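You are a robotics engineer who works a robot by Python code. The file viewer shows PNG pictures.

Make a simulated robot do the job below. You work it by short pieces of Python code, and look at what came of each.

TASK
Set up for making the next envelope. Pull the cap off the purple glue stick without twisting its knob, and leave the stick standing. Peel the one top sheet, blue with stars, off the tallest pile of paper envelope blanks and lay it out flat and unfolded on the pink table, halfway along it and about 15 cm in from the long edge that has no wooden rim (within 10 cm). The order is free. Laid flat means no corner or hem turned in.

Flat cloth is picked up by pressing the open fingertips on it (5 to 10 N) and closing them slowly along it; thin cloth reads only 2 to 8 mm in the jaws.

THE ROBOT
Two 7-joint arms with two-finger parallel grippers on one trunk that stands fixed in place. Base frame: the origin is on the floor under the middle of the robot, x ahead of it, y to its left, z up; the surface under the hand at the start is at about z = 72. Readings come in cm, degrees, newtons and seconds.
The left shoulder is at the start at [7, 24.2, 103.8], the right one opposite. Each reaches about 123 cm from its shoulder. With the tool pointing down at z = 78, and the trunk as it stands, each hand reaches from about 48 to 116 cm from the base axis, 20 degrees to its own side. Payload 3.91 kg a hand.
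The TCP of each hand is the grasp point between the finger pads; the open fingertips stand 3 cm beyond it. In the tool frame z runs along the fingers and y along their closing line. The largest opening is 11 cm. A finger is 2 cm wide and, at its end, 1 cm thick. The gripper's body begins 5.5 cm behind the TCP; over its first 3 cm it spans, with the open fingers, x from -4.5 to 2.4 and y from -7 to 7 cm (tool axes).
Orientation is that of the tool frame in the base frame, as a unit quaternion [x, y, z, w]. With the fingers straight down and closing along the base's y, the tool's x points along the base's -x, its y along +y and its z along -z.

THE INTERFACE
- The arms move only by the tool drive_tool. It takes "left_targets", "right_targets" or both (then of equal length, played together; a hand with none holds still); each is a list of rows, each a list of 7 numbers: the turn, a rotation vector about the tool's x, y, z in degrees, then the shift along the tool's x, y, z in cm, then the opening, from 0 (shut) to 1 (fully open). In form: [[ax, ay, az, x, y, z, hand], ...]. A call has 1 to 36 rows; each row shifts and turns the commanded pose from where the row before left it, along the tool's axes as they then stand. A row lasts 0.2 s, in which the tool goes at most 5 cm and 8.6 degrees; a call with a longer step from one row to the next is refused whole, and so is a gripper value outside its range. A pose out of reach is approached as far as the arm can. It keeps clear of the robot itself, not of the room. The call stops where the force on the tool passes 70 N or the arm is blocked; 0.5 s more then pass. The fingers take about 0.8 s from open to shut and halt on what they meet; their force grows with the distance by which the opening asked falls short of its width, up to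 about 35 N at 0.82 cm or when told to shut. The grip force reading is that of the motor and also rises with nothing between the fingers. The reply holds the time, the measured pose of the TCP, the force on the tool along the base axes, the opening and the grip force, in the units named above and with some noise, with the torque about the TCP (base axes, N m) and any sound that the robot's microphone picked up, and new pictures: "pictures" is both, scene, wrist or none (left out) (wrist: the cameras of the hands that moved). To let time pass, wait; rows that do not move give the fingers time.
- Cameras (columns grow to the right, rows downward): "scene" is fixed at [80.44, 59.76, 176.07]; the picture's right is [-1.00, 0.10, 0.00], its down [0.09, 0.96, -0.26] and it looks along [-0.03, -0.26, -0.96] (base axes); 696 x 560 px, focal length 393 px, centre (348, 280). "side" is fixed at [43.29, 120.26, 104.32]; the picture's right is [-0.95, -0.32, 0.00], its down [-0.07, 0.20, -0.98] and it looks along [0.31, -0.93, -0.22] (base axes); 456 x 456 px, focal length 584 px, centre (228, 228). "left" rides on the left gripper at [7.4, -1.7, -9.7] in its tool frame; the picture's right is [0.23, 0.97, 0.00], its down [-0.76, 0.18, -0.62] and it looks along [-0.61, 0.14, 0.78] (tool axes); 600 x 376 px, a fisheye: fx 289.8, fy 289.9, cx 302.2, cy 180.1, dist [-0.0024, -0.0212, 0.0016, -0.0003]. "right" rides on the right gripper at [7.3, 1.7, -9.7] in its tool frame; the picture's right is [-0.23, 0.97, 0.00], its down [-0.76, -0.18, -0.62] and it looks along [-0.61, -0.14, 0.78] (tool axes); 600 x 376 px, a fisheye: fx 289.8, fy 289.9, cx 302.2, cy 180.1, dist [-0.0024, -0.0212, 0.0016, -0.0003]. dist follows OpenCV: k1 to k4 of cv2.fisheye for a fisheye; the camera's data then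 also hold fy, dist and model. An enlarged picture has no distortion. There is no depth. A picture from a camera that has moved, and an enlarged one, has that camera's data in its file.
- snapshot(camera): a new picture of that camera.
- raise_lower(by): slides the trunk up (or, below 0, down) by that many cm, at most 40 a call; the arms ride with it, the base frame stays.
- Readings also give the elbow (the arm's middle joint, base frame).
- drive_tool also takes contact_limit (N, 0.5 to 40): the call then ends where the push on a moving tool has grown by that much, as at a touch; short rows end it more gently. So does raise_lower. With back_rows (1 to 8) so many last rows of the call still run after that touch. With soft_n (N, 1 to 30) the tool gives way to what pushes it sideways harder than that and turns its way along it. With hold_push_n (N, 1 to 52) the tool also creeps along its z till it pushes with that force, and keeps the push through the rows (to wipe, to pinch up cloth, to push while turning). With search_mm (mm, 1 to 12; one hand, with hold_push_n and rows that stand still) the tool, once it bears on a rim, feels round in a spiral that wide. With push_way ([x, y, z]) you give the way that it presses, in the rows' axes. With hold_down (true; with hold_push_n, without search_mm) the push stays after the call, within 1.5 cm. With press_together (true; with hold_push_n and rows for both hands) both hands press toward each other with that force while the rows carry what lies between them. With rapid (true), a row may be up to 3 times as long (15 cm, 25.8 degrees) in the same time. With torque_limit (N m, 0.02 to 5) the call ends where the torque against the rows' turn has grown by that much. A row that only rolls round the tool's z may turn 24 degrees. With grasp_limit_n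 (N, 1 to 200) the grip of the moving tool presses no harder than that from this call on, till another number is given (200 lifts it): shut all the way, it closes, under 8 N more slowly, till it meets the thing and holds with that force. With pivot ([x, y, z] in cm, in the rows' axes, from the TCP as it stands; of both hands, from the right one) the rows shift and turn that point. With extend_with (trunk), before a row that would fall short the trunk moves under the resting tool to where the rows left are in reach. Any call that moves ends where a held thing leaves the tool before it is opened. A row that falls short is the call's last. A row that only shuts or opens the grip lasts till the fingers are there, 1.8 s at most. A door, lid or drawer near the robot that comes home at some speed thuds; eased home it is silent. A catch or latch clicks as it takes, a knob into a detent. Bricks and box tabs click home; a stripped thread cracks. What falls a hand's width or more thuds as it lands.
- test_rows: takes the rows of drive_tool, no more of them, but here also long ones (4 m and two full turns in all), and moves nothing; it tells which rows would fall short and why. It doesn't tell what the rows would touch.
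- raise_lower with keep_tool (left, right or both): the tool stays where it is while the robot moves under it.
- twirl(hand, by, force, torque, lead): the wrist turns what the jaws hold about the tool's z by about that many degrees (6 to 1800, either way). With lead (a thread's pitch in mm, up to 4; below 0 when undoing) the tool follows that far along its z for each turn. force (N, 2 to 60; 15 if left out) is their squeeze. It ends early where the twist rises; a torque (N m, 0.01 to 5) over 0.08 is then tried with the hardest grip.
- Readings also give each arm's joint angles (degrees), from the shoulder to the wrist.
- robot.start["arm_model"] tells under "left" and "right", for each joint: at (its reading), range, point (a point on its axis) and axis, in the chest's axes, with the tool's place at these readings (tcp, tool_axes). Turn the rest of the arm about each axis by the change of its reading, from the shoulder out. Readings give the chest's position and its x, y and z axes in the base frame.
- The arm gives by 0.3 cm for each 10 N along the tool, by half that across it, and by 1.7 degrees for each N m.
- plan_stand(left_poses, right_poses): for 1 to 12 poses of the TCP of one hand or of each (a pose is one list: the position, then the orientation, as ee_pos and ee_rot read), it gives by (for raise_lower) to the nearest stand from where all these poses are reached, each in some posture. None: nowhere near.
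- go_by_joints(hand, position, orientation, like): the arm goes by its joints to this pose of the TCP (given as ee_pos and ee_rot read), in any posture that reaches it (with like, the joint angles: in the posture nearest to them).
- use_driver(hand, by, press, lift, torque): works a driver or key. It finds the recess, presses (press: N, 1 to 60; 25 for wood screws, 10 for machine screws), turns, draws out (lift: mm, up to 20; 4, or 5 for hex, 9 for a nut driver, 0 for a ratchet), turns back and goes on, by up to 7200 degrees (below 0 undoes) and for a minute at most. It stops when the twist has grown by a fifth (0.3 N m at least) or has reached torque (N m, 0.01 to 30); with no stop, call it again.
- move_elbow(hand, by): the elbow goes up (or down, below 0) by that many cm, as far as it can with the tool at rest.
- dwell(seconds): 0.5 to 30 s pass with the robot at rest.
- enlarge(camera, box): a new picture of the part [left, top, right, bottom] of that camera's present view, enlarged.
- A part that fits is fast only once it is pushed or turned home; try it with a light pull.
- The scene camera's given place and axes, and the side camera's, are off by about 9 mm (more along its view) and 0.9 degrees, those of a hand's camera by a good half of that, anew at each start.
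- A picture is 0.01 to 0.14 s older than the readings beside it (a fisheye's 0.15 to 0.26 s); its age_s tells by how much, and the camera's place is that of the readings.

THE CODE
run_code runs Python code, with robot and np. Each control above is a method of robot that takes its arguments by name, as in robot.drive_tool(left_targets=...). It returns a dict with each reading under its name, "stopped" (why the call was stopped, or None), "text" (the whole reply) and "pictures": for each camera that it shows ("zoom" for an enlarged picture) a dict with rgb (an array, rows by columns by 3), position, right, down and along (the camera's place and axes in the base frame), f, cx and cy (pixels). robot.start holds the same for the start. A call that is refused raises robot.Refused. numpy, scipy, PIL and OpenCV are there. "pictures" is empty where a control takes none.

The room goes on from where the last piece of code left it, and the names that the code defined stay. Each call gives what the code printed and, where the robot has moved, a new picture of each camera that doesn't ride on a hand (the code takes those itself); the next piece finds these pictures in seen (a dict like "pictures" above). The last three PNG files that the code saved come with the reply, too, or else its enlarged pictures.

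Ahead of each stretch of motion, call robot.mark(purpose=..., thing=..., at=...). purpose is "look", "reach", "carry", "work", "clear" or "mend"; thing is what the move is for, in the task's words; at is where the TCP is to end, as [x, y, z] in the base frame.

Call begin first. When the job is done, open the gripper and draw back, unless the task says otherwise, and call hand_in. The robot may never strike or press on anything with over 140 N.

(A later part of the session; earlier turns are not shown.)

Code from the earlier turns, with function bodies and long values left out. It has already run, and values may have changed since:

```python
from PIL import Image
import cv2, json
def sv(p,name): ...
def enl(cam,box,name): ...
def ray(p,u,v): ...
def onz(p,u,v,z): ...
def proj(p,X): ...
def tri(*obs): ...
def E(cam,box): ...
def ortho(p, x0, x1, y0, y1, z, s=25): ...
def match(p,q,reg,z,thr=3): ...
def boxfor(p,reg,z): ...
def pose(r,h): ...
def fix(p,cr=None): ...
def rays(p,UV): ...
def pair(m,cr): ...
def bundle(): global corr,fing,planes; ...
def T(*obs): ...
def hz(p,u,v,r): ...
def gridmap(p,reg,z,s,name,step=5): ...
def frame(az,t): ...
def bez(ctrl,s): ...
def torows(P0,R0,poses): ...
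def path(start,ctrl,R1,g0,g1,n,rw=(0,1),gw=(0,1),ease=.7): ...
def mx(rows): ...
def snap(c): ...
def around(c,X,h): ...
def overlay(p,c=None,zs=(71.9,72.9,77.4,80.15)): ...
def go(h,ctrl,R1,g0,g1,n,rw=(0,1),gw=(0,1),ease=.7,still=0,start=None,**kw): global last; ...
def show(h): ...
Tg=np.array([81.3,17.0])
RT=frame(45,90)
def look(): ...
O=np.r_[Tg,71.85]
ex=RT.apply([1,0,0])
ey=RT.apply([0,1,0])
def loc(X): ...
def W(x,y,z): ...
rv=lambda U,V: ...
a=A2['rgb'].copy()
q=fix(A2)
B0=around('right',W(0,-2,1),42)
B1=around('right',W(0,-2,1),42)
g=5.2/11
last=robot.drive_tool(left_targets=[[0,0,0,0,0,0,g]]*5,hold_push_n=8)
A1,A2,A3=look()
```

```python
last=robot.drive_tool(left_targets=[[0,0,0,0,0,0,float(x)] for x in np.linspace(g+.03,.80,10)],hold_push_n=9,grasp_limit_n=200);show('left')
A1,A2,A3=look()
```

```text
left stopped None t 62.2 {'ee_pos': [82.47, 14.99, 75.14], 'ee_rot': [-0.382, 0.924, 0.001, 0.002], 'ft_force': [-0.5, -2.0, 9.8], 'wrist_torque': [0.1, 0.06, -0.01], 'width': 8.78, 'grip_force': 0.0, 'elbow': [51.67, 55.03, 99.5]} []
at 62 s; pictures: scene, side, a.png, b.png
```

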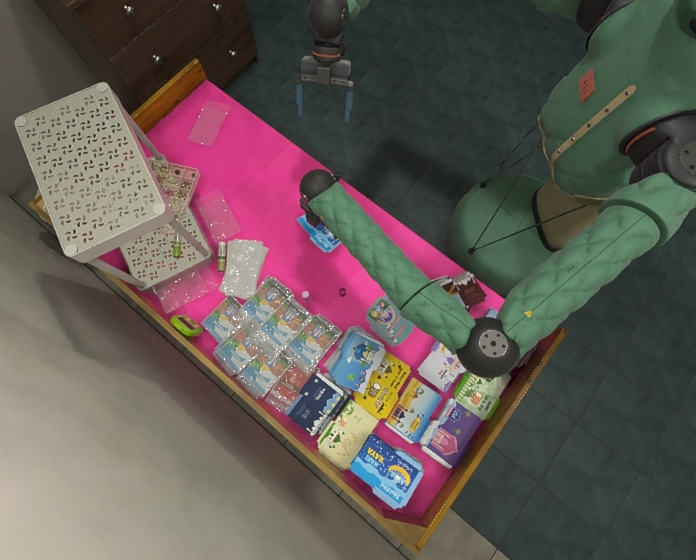

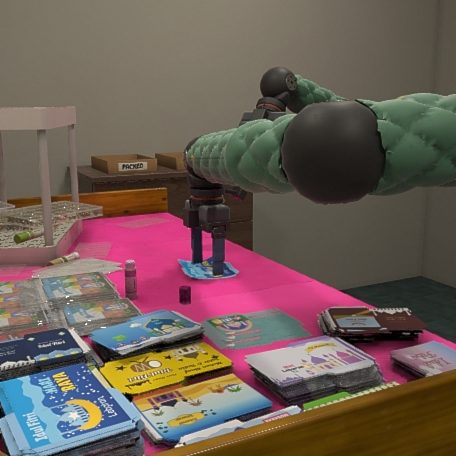

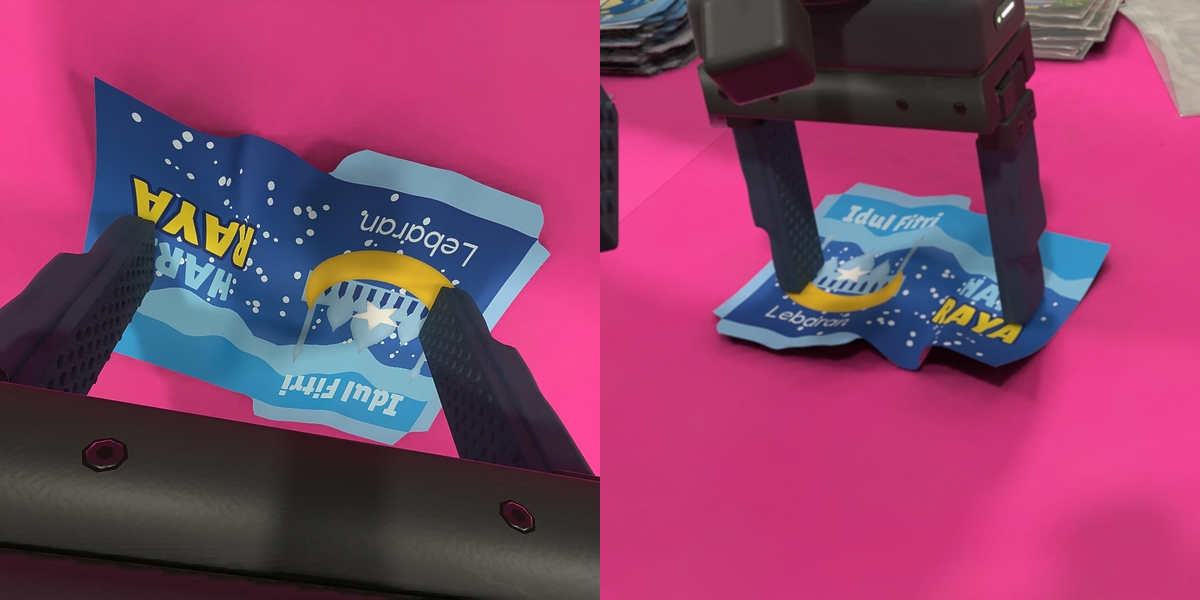

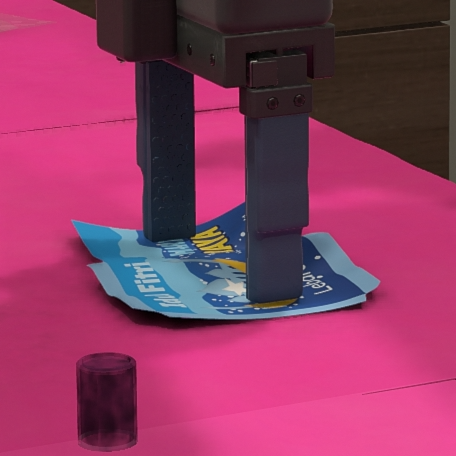

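```python
last=robot.drive_tool(left_targets=[[0,0,0,0,0,0,x] for x in [.83,.86,.89,.89]],hold_push_n=9);show('left')
A1,A2,A3=look()
import shutil;shutil.copy('a.png','a0.png')
P,R=pose(last,'left')
robot.mark(purpose='clear',thing='top sheet, blue with stars',at=list(map(float,P+[0,0,3.3])))
last=robot.drive_tool(left_targets=[[0,0,0,0,0,z,.89] for z in [-.3,-.6,-.9,-.9,-.6,-.2]]);show('left')
A1,A2,A3=look()
```

```text
left stopped None t 63.2 {'ee_pos': [82.47, 15.0, 75.14], 'ee_rot': [-0.382, 0.924, 0.001, 0.002], 'ft_force': [-0.4, 0.0, 9.5], 'wrist_torque': [0.0, 0.09, 0.05], 'width': 9.71, 'grip_force': 0.0, 'elbow': [51.67, 55.03, 99.5]} []
left stopped None t 65.5 {'ee_pos': [82.33, 15.13, 78.14], 'ee_rot': [-0.383, 0.924, 0.001, -0.001], 'ft_force': [-0.3, 0.6, 0.3], 'wrist_torque': [0.03, 0.0, 0.04], 'width': 9.76, 'grip_force': 0.1, 'elbow': [51.64, 55.42, 100.89]} []
at 65 s; pictures: scene, side, a0.png, a.png, b.png
```

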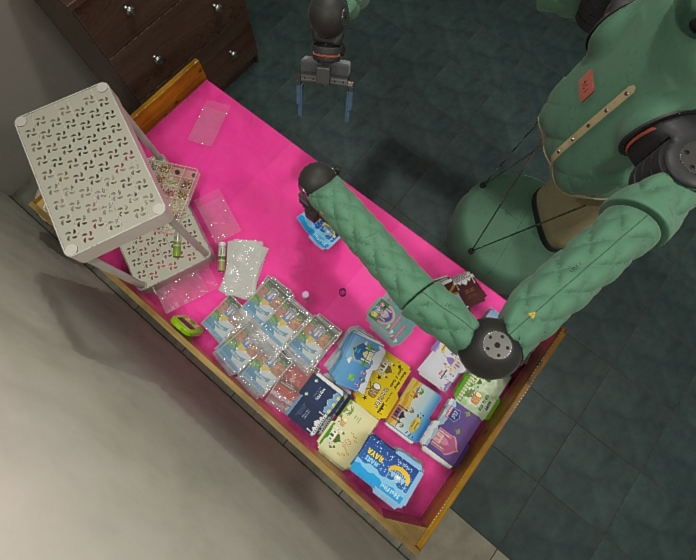

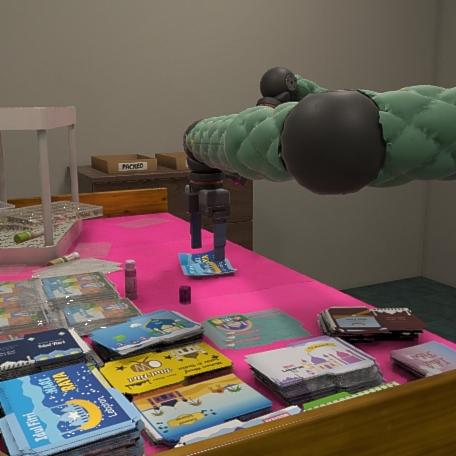

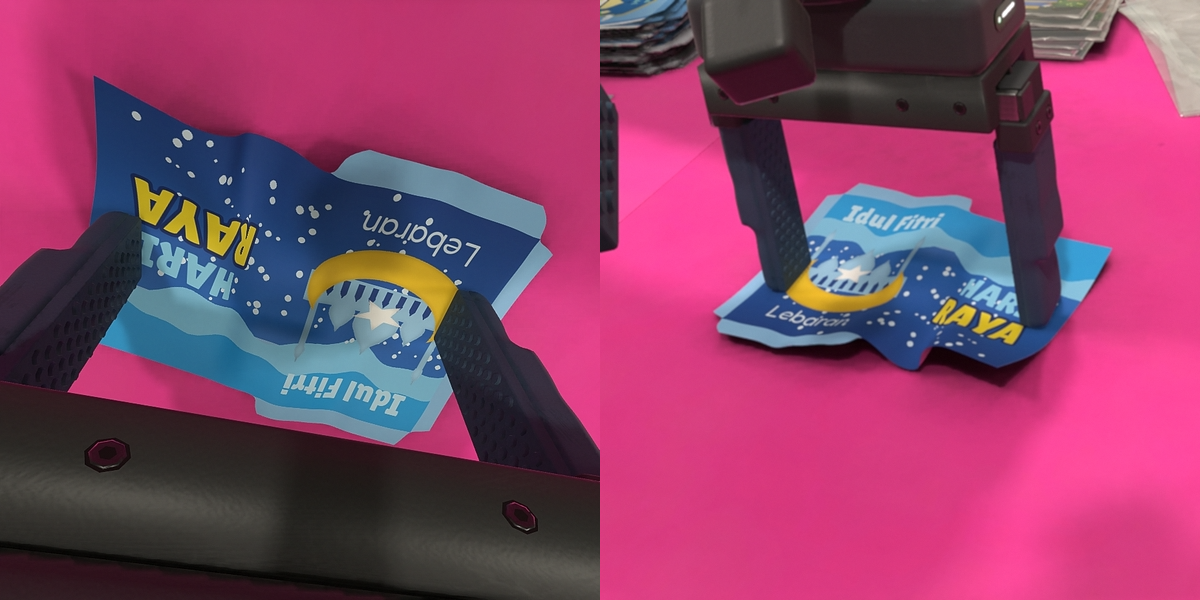

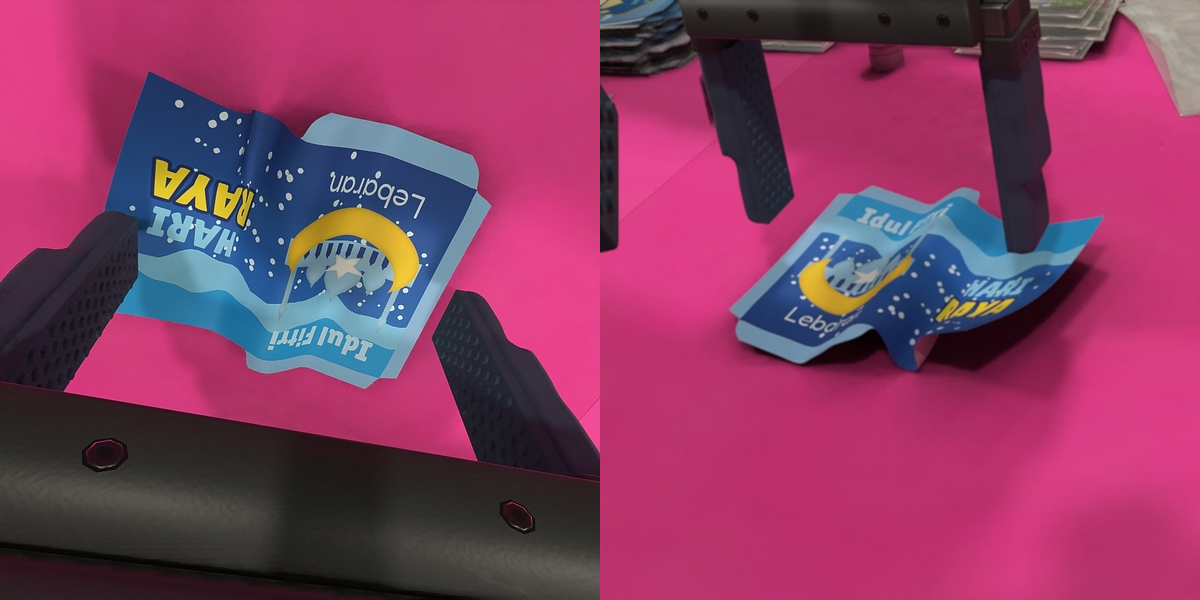

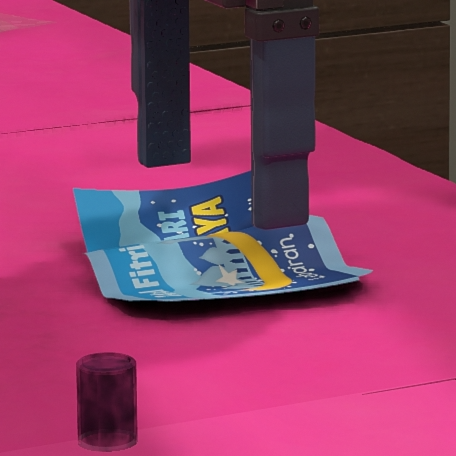

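```python
for n,obs in [('dark',[(A2,150,71),rv(1014,311)]),('light',[rv(1104,215),(A3,74,188)]),('flapN',[(A2,491,206),rv(730,308),(A3,360,279)]),('flapF',[(A2,396,378),rv(839,194),(A3,155,303)]),('ridgeN',[(A2,333,113),rv(856,334)]),('ridgeF',[(A2,248,368),rv(978,192)]),('valleyN',[(A2,252,110),rv(915,371)]),('star',[(A2,343,268),(A3,230,279)]),('sideN',[(A2,473,155),rv(738,339),(A3,373,270)]),('sideF',[(A2,367,388),rv(872,186),(A3,103,297)]),('moontip',[(A2,290,268),rv(908,256)])]:
    X,e=T(*obs);print(n,loc(X),e)
H1=around('right',W(0,-2,1),52);H2=around('left',W(0,-2,1),115);H3=around('side',W(0,-2,1),36)
Image.fromarray(np.hstack([H2['rgb'],H1['rgb'][::-1,::-1]])).save('a.png');sv(H3,'b.png')
```

```text
dark [ 4.63 -7.56  2.85] [0.69, 0.69]
light [-2.78 -9.09  2.14] [0.01, 0.01]
flapN [3.63 3.83 0.84] [0.13, 0.11, 0.03]
flapF [-4.42  3.46  0.8 ] [0.14, 0.26, 0.23]
ridgeN [ 5.06 -2.36  1.86] [0.09, 0.09]
ridgeF [-4.56 -3.15  1.53] [0.13, 0.13]
valleyN [ 4.57 -4.43  0.44] [0.21, 0.21]
star [ 0.06 -0.35  0.23] [0.08, 0.08]
sideN [4.9  2.57 0.7 ] [0.13, 0.15, 0.03]
sideF [-5.66  2.35  0.69] [0.3, 0.39, 0.63]
moontip [ 0.4  -2.35  1.79] [0.18, 0.18]
at 65 s; pictures: a.png, b.png
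```

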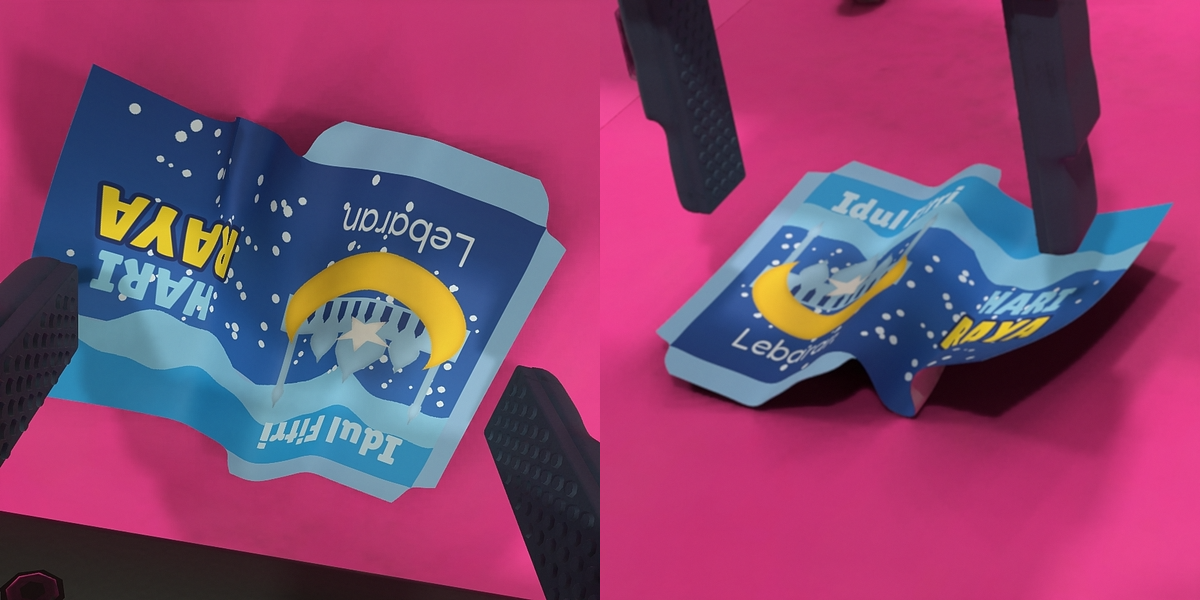

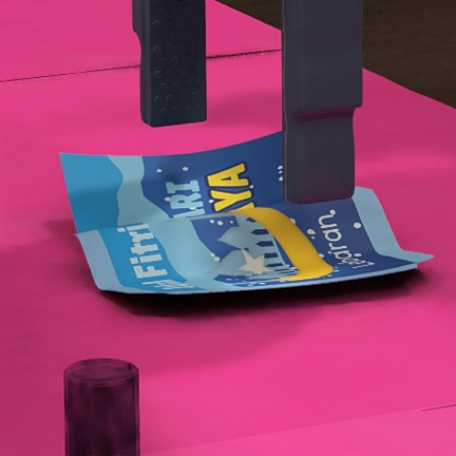

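```python
robot.mark(purpose='mend',thing='top sheet, blue with stars',at=list(map(float,W(3.2,-2.2,3.15))))
g=3.4/11
go('left',[W(3.2,-2.2,7.2),W(3.2,-2.2,7),W(3.2,-2.2,3.6)],RT,.89,g,9,gw=(0,.4))
last=robot.drive_tool(left_targets=[[0,0,0,0,0,0,g]]*6,hold_push_n=16);show('left')
print(loc(pose(last,'left')[0]))
A1,A2,A3=look();shutil.copy('a.png','a0.png')
last=robot.drive_tool(left_targets=[[0,0,0,0,0,0,float(x)] for x in np.linspace(g+.03,.5,7)],hold_push_n=16);show('left')
A1,A2,A3=look()
```

```text
left stopped None t 67.8 {'ee_pos': [80.62, 12.94, 75.43], 'ee_rot': [-0.382, 0.924, 0.002, -0.001], 'ft_force': [-0.7, 1.2, -0.5], 'wrist_torque': [0.02, 0.01, -0.02], 'width': 3.42, 'grip_force': 0.1, 'elbow': [52.09, 54.56, 99.52]} []
left stopped None t 69.2 {'ee_pos': [80.62, 13.09, 75.02], 'ee_rot': [-0.382, 0.924, 0.0, 0.0], 'ft_force': [-3.0, -0.5, 16.2], 'wrist_torque': [-0.04, 0.09, -0.01], 'width': 3.38, 'grip_force': 0.1, 'elbow': [51.95, 54.19, 99.28]} []
[ 3.25 -2.28  3.17]
left stopped None t 70.8 {'ee_pos': [80.8, 13.02, 75.16], 'ee_rot': [-0.382, 0.924, 0.0, 0.001], 'ft_force': [-1.9, -2.3, 15.0], 'wrist_torque': [0.01, 0.13, 0.04], 'width': 5.43, 'grip_force': 0.1, 'elbow': [51.95, 54.19, 99.28]} []
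at 71 s; pictures: scene, side, a0.png, a.png, b.png
```

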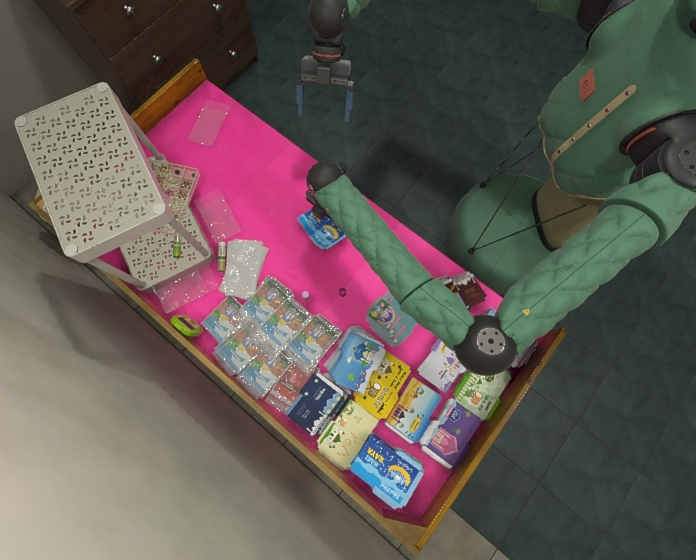

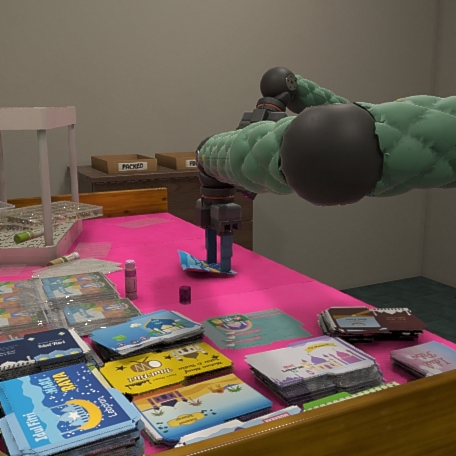

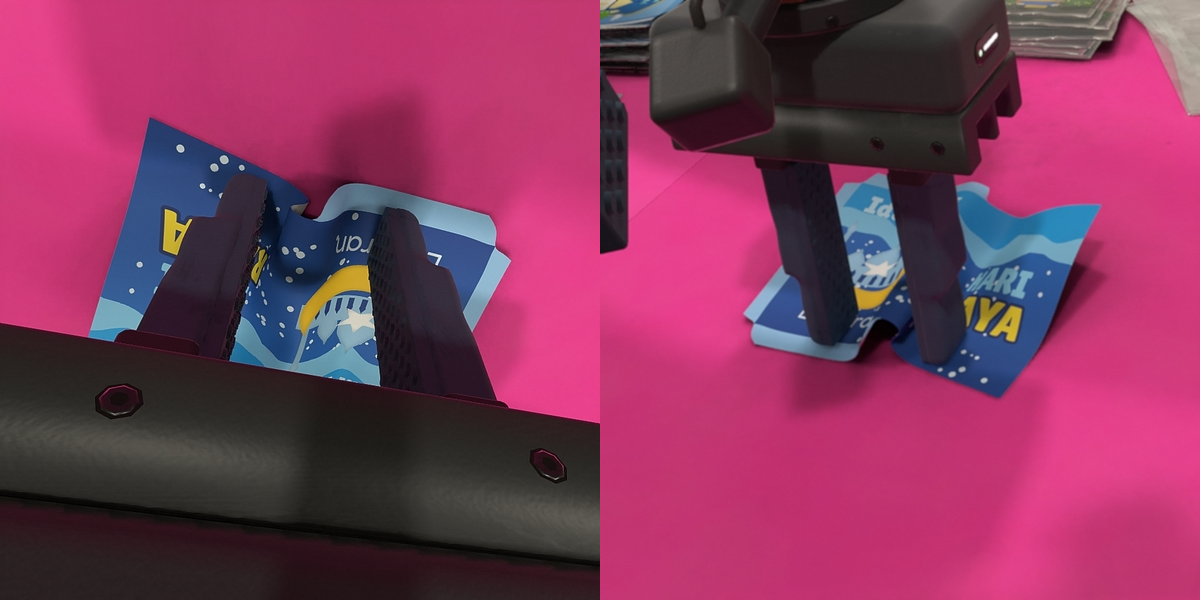

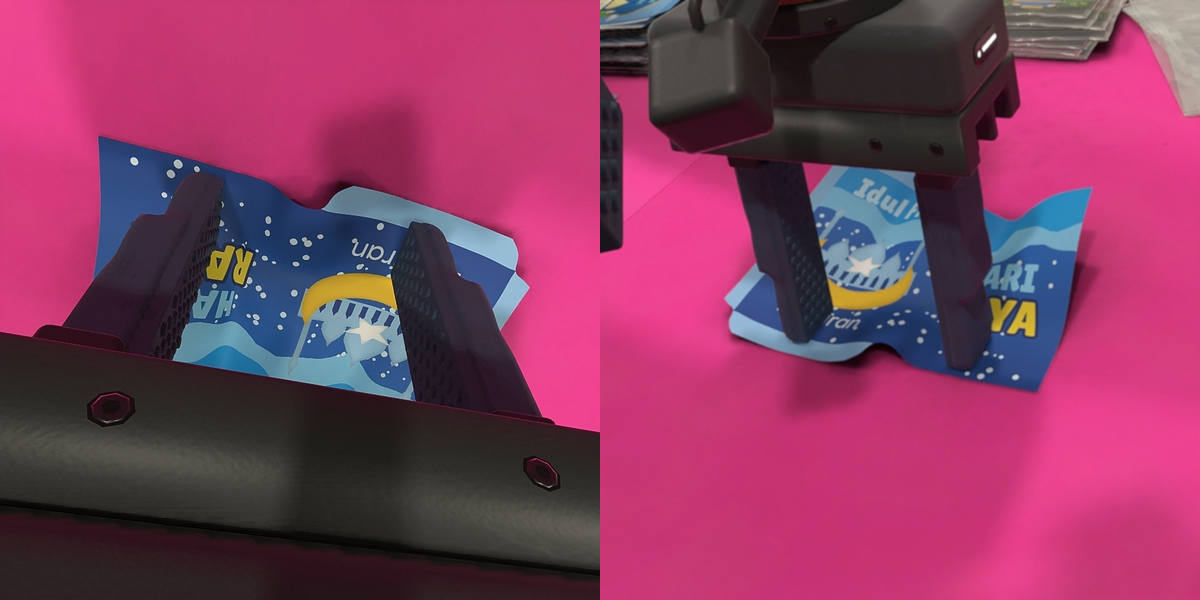

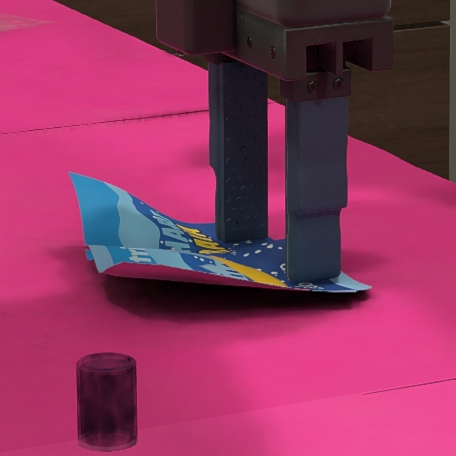

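```python
B0=around('side',W(0,-2,1),40)
last=robot.dwell(seconds=6);show('left')
B1=around('side',W(0,-2,1),40)
Image.fromarray(np.hstack([B0['rgb'],B1['rgb'],np.clip(np.abs(B0['rgb'].astype(int)-B1['rgb'])*3,0,255).astype(np.uint8)])).save('r.png')
```

```text
left stopped None t 77.0 {'ee_pos': [80.8, 13.02, 75.16], 'ee_rot': [-0.382, 0.924, 0.0, 0.0], 'ft_force': [-0.5, -1.0, 16.2], 'wrist_torque': [0.0, 0.07, 0.0], 'width': 5.43, 'grip_force': 0.1, 'elbow': [52.0, 54.27, 99.29]} []
at 77 s; pictures: scene, side, r.png
```

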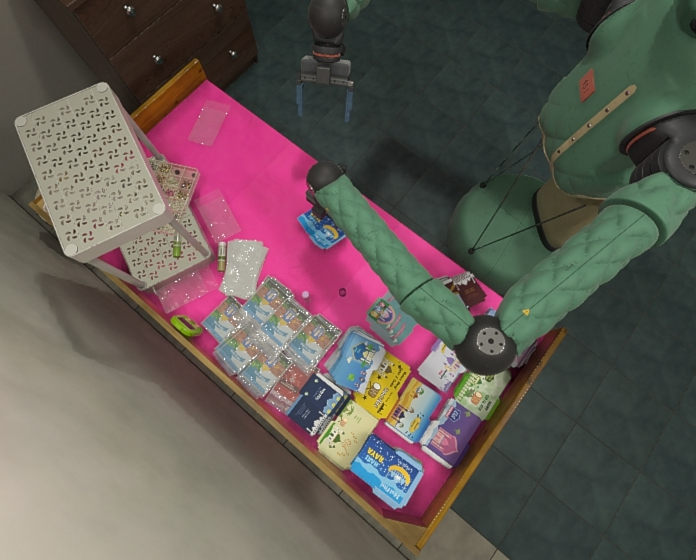

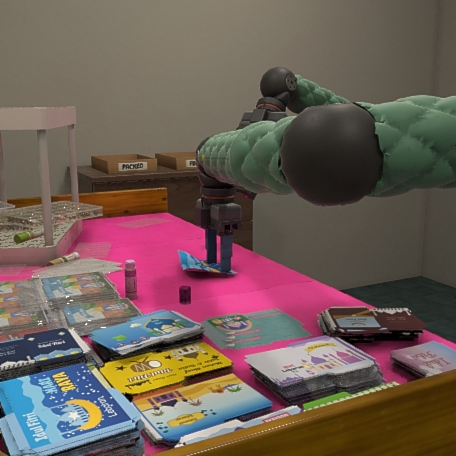

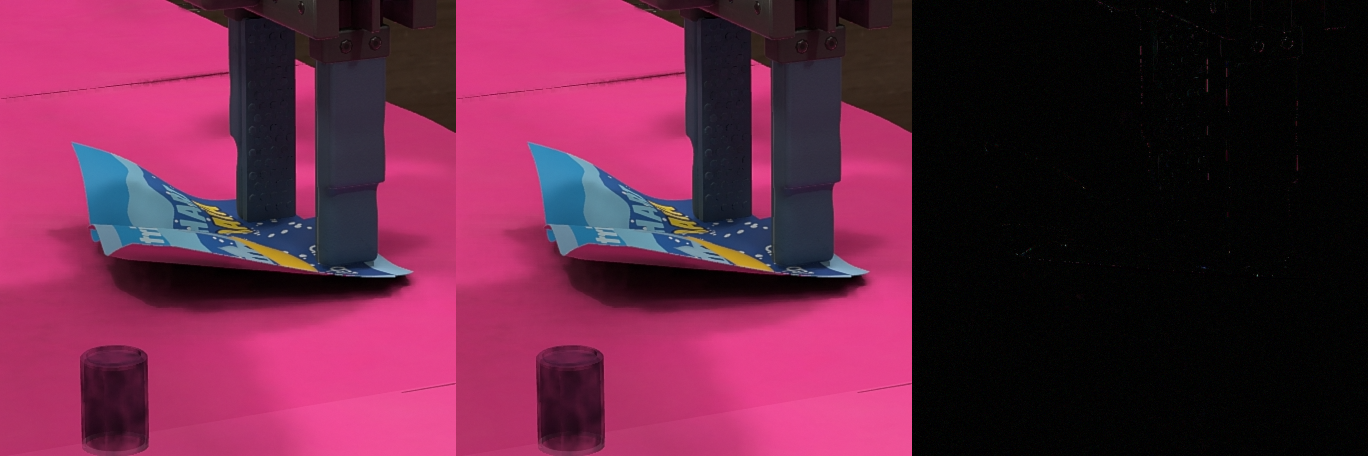

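```python
robot.mark(purpose='mend',thing='top sheet, blue with stars',at=list(map(float,W(-2.6,-2.7,3.15))))
P,R=pose(last,'left')
go('left',[W(3.2,-2.4,7.5),W(2,-2.5,7.5),W(-1.5,-2.7,7)],RT,.5,.36,8,gw=(.4,1),ease=1,start=(P-[0,0,.45],R))
def look2():
    H1=around('right',W(0,-2,1),52);H2=around('left',W(0,-2,1),115);H3=around('side',W(0,-2,1),36)
    Image.fromarray(np.hstack([H2['rgb'],H1['rgb'][::-1,::-1]])).save('a.png');sv(H3,'b.png');return H1,H2,H3
A1,A2,A3=look2()
```

```text
left stopped None t 79.0 {'ee_pos': [84.25, 16.41, 78.59], 'ee_rot': [-0.382, 0.924, 0.0, 0.0], 'ft_force': [0.5, 0.0, 0.2], 'wrist_torque': [-0.01, 0.03, 0.01], 'width': 4.09, 'grip_force': 0.0, 'elbow': [51.6, 55.09, 100.99]} []
at 79 s; pictures: scene, side, a.png, b.png
```

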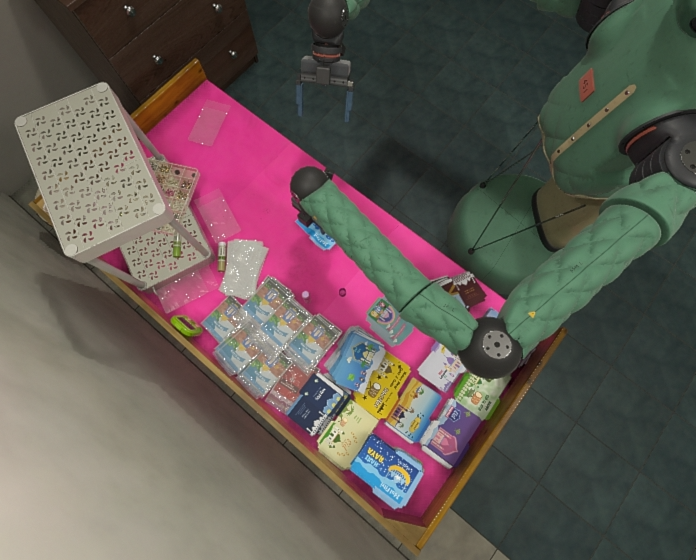

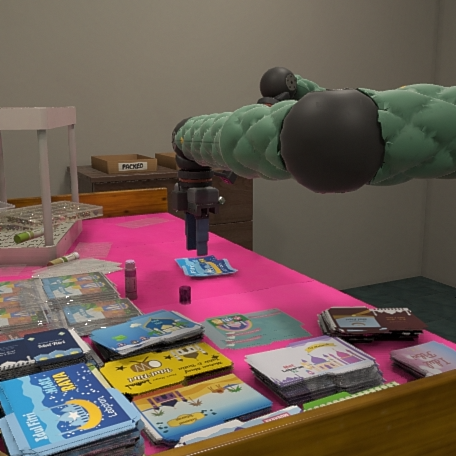

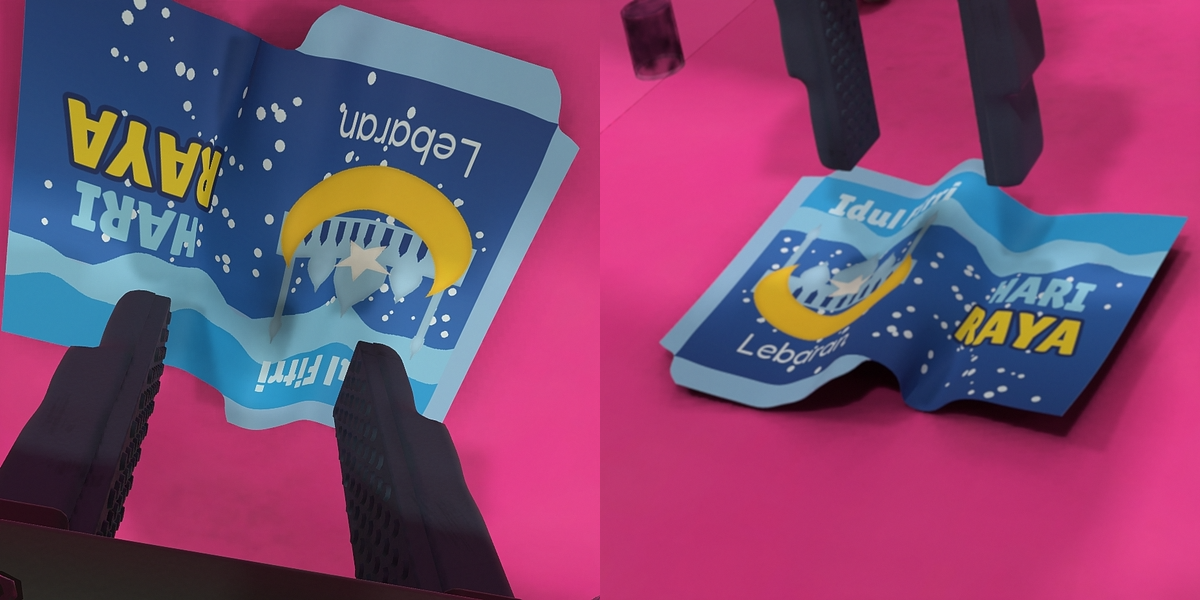

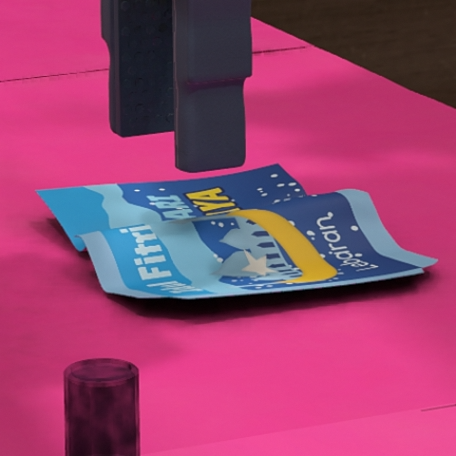

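```python
for n,obs in [('dark',[(A3,277,164),rv(1064,415)]),('light',[rv(1187,216),(A3,36,191),(A2,1,331)]),('flapN',[(A2,580,149),rv(660,343),(A3,423,271)]),('flapF',[rv(802,177),(A3,167,298)]),('ridgeN',[(A2,340,5),rv(853,355)]),('ridgeF',[(A2,246,429),rv(967,159)]),('valleyN',[(A2,261,38),rv(920,411)]),('valleyF',[(A2,180,364),rv(1045,214)]),('star',[(A2,362,262),(A3,256,267)]),('sideN',[(A2,553,70),rv(677,384),(A3,438,261)]),('moontip',[(A2,287,260),rv(908,259)]),('H',[(A2,181,236),rv(1010,292)]),('R',[(A2,206,175),rv(975,322)]),('l',[(A2,325,378),rv(886,208)])]:
    X,e=T(*obs);print(n,loc(X),e)
print(loc(pose(last,'left')[0]))
```

```text
dark [ 4.62 -8.36  1.05] [0.02, 0.02]
light [-3.67 -9.17  0.99] [0.04, 0.06, 0.04]
flapN [3.87 3.81 0.63] [0.05, 0.03, 0.04]
flapF [-4.41  3.8   0.78] [0.26, 0.26]
ridgeN [ 4.95 -2.72  2.05] [0.3, 0.3]
ridgeF [-4.7  -2.04  1.68] [0.14, 0.14]
valleyN [ 4.07 -3.91 -0.16] [0.17, 0.17]
valleyF [-4.07 -4.45  0.23] [0.12, 0.12]
star [ 0.09 -0.12  0.23] [0.04, 0.04]
sideN [5.07 2.48 0.46] [0.06, 0.03, 0.03]
moontip [ 0.12 -2.16  1.41] [0.02, 0.02]
H [-0.3  -4.88  0.35] [0.04, 0.04]
R [ 1.29 -4.5   0.52] [0.06, 0.06]
l [-2.96 -0.03  0.86] [0.21, 0.21]
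[-1.67 -2.5   6.74]
at 79 s; pictures: none, as the robot has not moved
```

```python
g=.36
go('left',[W(-2.6,-2.3,6.3),W(-2.6,-2.3,5.5),W(-2.6,-2.3,3.6)],RT,g,g,5)
last=robot.drive_tool(left_targets=[[0,0,0,0,0,0,g]]*6+[[0,0,0,0,0,0,float(x)] for x in np.linspace(g+.03,.57,7)],hold_push_n=16);show('left')
print(loc(pose(last,'left')[0]))
A1,A2,A3=look2()
```

```text
left stopped None t 80.6 {'ee_pos': [84.71, 17.12, 75.4], 'ee_rot': [-0.382, 0.924, 0.001, 0.0], 'ft_force': [-0.4, -1.1, -0.6], 'wrist_torque': [0.02, -0.02, -0.03], 'width': 3.7, 'grip_force': 0.1, 'elbow': [51.23, 55.07, 99.22]} []
left stopped None t 83.4 {'ee_pos': [84.79, 16.9, 75.03], 'ee_rot': [-0.381, 0.925, 0.0, 0.001], 'ft_force': [2.3, -1.8, 15.7], 'wrist_torque': [0.01, 0.08, -0.03], 'width': 6.07, 'grip_force': 0.1, 'elbow': [51.61, 54.64, 99.16]} []
[-2.4  -2.54  3.18]
at 83 s; pictures: scene, side, a.png, b.png
```

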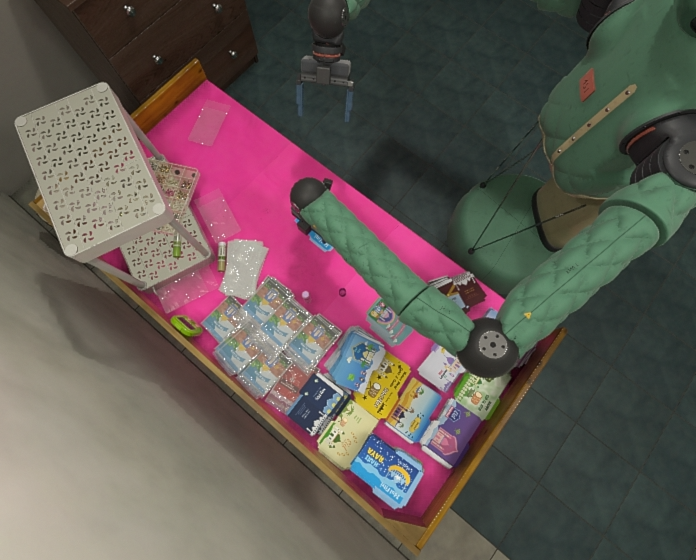

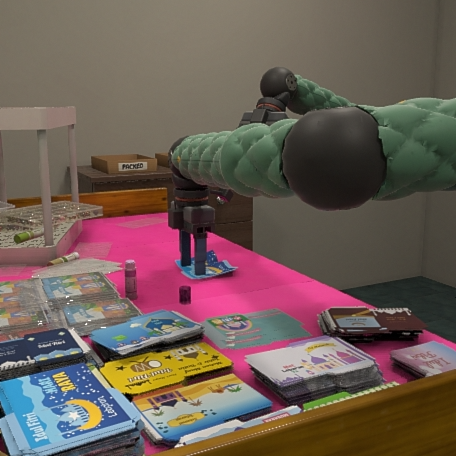

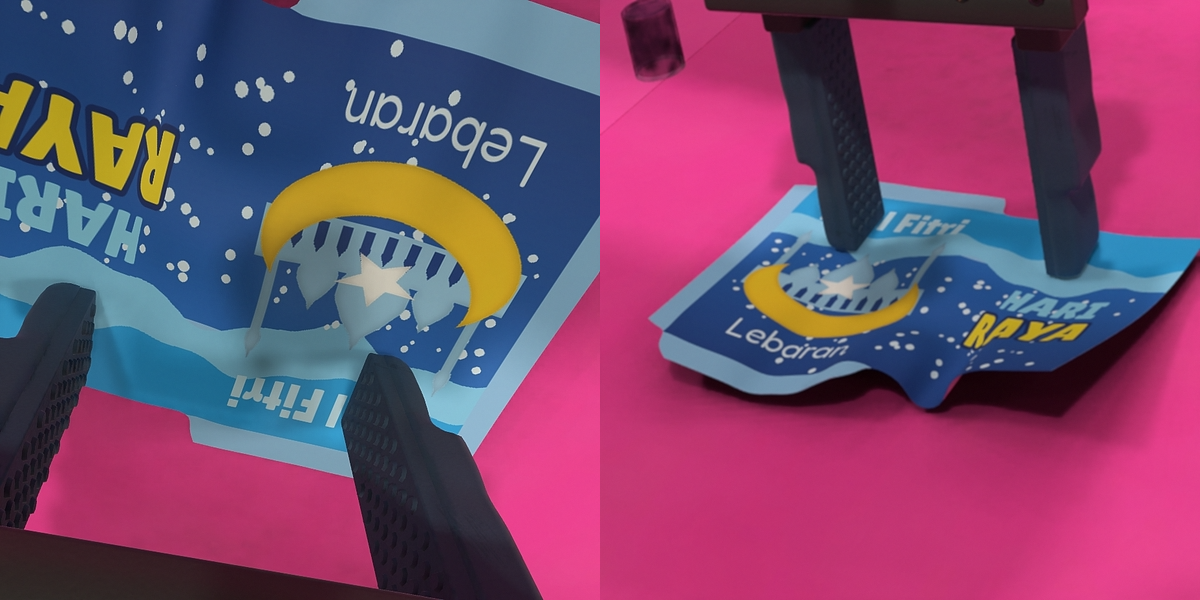

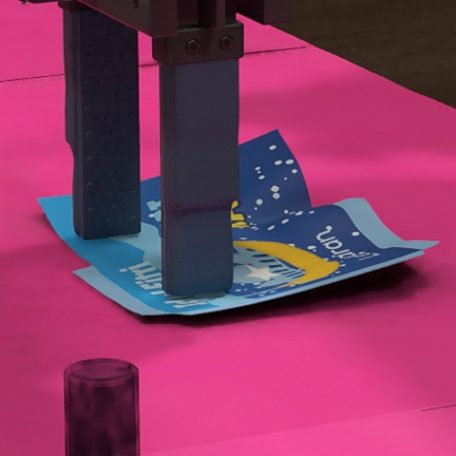

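```python
robot.mark(purpose='mend',thing='top sheet, blue with stars',at=list(map(float,W(.5,-2.2,6.6))))
P,R=pose(last,'left')
go('left',[W(-2.5,-2.4,7),W(-1.5,-2.3,7),W(.5,-2.2,6.8)],RT,.57,.3,8,gw=(.4,1),ease=1,start=(P-[0,0,.45],R))
A1,A2,A3=look2()
```

```text
left stopped None t 85.6 {'ee_pos': [82.37, 15.13, 78.49], 'ee_rot': [-0.383, 0.924, 0.001, 0.0], 'ft_force': [0.2, 0.1, -0.6], 'wrist_torque': [0.01, -0.02, -0.02], 'width': 3.22, 'grip_force': 0.1, 'elbow': [51.57, 55.12, 99.87]} []
at 86 s; pictures: scene, side, a.png, b.png
```

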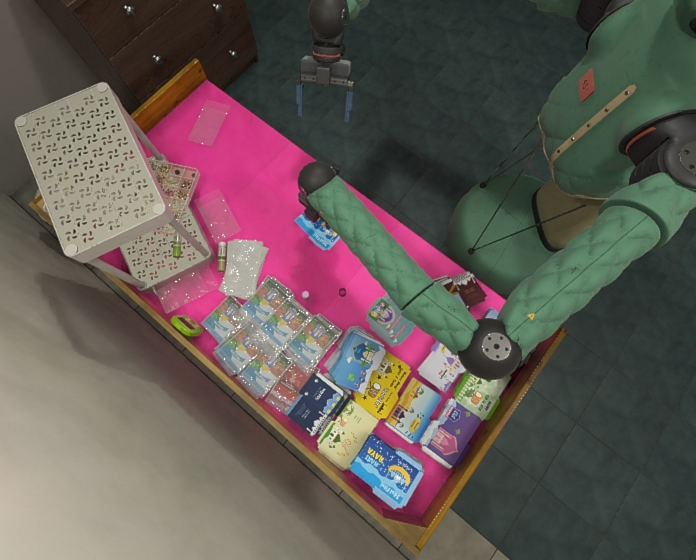

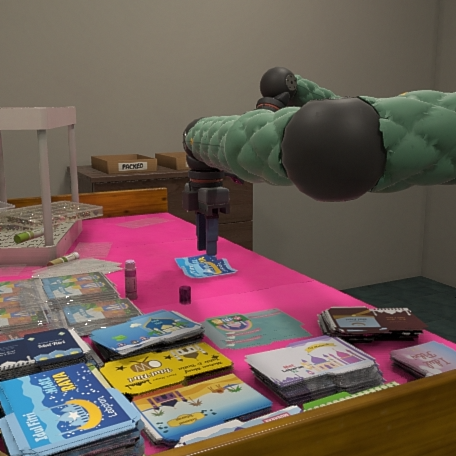

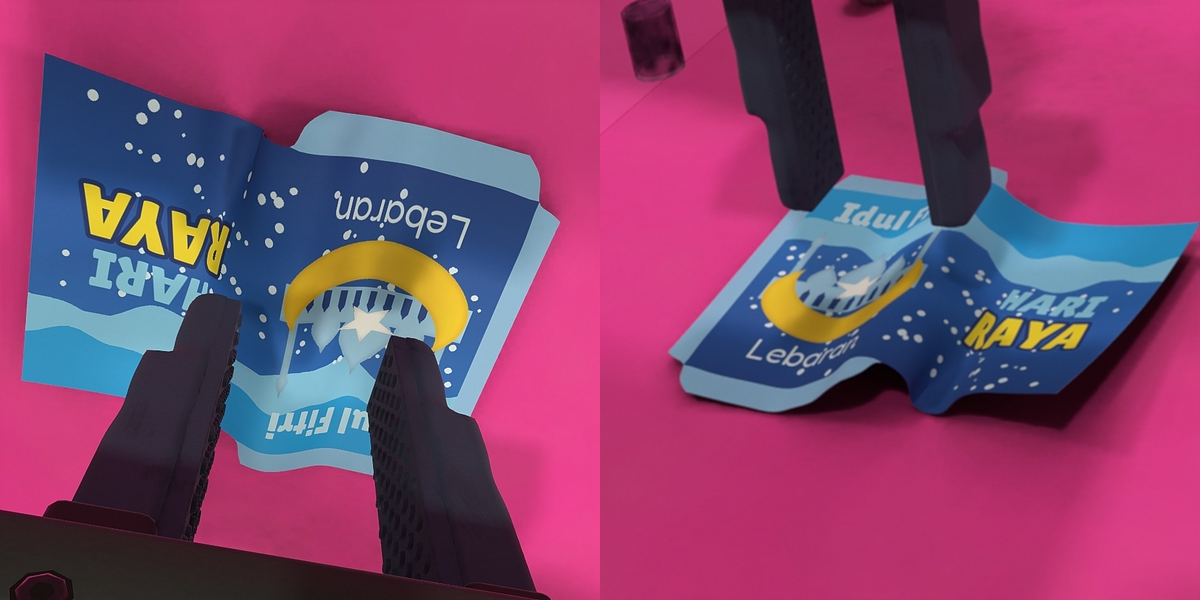

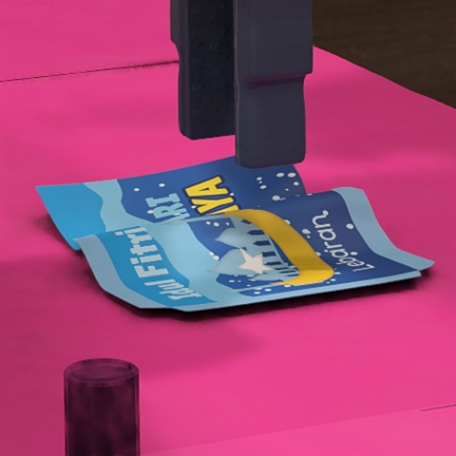

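```python
from scipy.ndimage import gaussian_filter as gf
def warp(p,z,s=20,xr=(-7,7),yr=(-11,6)):
    q=fix(p);xs=xr[1]-np.arange((xr[1]-xr[0])*s)/s;ys=yr[0]+np.arange((yr[1]-yr[0])*s)/s
    Y,X=np.meshgrid(ys,xs);Q=O+X[...,None]*ex+Y[...,None]*ey+(z*np.ones_like(X))[...,None]*np.array([0,0,1.])-q['position']
    w=Q@q['along'];u=q['cx']+q['f']*(Q@q['right'])/w;v=q['cy']+q['f']*(Q@q['down'])/w
    return cv2.remap(p['rgb'],u.astype(np.float32),v.astype(np.float32),cv2.INTER_LINEAR)
def hmap(p,q):
    zs=np.arange(-.2,3.2,.05);Cs=[]
    for z in zs:
        a=gf(warp(p,z).astype(float),(1.5,1.5,0));b=gf(warp(q,z).astype(float),(1.5,1.5,0));S_=(7,7,0)
        a-=gf(a,(5,5,0));b-=gf(b,(5,5,0))
        Cs.append(gf((a*b).sum(2),7)/np.sqrt((gf((a*a).sum(2),7)+10)*(gf((b*b).sum(2),7)+10)))
    Cs=np.array(Cs);Hh=zs[Cs.argmax(0)];Cm=Cs.max(0)
    print('   y '+' '.join('%4d'%y for y in range(-10,6)))
    for x in range(6,-7,-1):
        print('%4d '%x+' '.join(('%4.1f'%Hh[(7-x)*20,(y+11)*20] if Cm[(7-x)*20,(y+11)*20]>.65 else '   .') for y in range(-10,6)))
    return Hh,Cm
A1=around('right',W(0,-2.5,1),60)
Hh,Cm=hmap(A1,A2)
print(loc(T((A2,45,53),(A3,281,150))[0]),loc(T((A2,22,380),(A3,35,186))[0]),loc(T((A2,329,111),(A3,349,187))[0]),loc(T((A2,560,221),(A3,421,274))[0]))
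```

```text
y  -10   -9   -8   -7   -6   -5   -4   -3   -2   -1    0    1    2    3    4    5
   6    .    .    .    .    .    .    .    .    .    .  0.1  0.1    .    .    .    .
   5    .    .    .    .    .  0.0 -0.0  1.4    .    .  0.1  0.2  0.2  0.2    .    .
   4    .    .    .    .    .    . -0.0  1.4    .    .  0.1  0.1  0.2  0.3    .    .
   3    .    .    .    .    .    .  1.2  1.4    .    .  0.1  0.1  0.2  0.3  0.4    .
   2  1.9    .  1.0  0.7  0.6  0.3    .  1.3    .    .  0.1  0.1  0.2  0.3  0.4    .
   1  1.7    .  0.8  0.6  0.5  0.3  0.4  1.3    .    .  0.1  0.2  0.2  0.3  0.4    .
   0  1.7    .    .    .  0.3    .    .  1.2    .    .  0.1    .  0.2  0.3  0.4    .
  -1    .    .  0.6  0.3  0.2    .    .    .    .    .    .    .    .  0.3  0.4    .
  -2    .  0.9  0.6  0.3    .    .    .    .    .    .    .    .    .    .    .    .
  -3    .  0.9  0.5    .    .    .    .    .    .    .  0.2    .    .    .    .    .
  -4    .  0.9  0.6    .    .    .    .    .    .    .    .    .    .    .    .  3.1
  -5    .    .    .    .    .    .    .  1.0    .    .    .    .    .    .    .  3.1
  -6  0.0    .    .    .    .    .    .    .    .    .    .    .    .    .    .    .
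[ 4.72 -8.35  1.54] [-3.54 -9.55  1.01] [ 4.82 -2.76  1.56] [3.92 3.54 0.47]
at 86 s; pictures: 257_zoom.png
```

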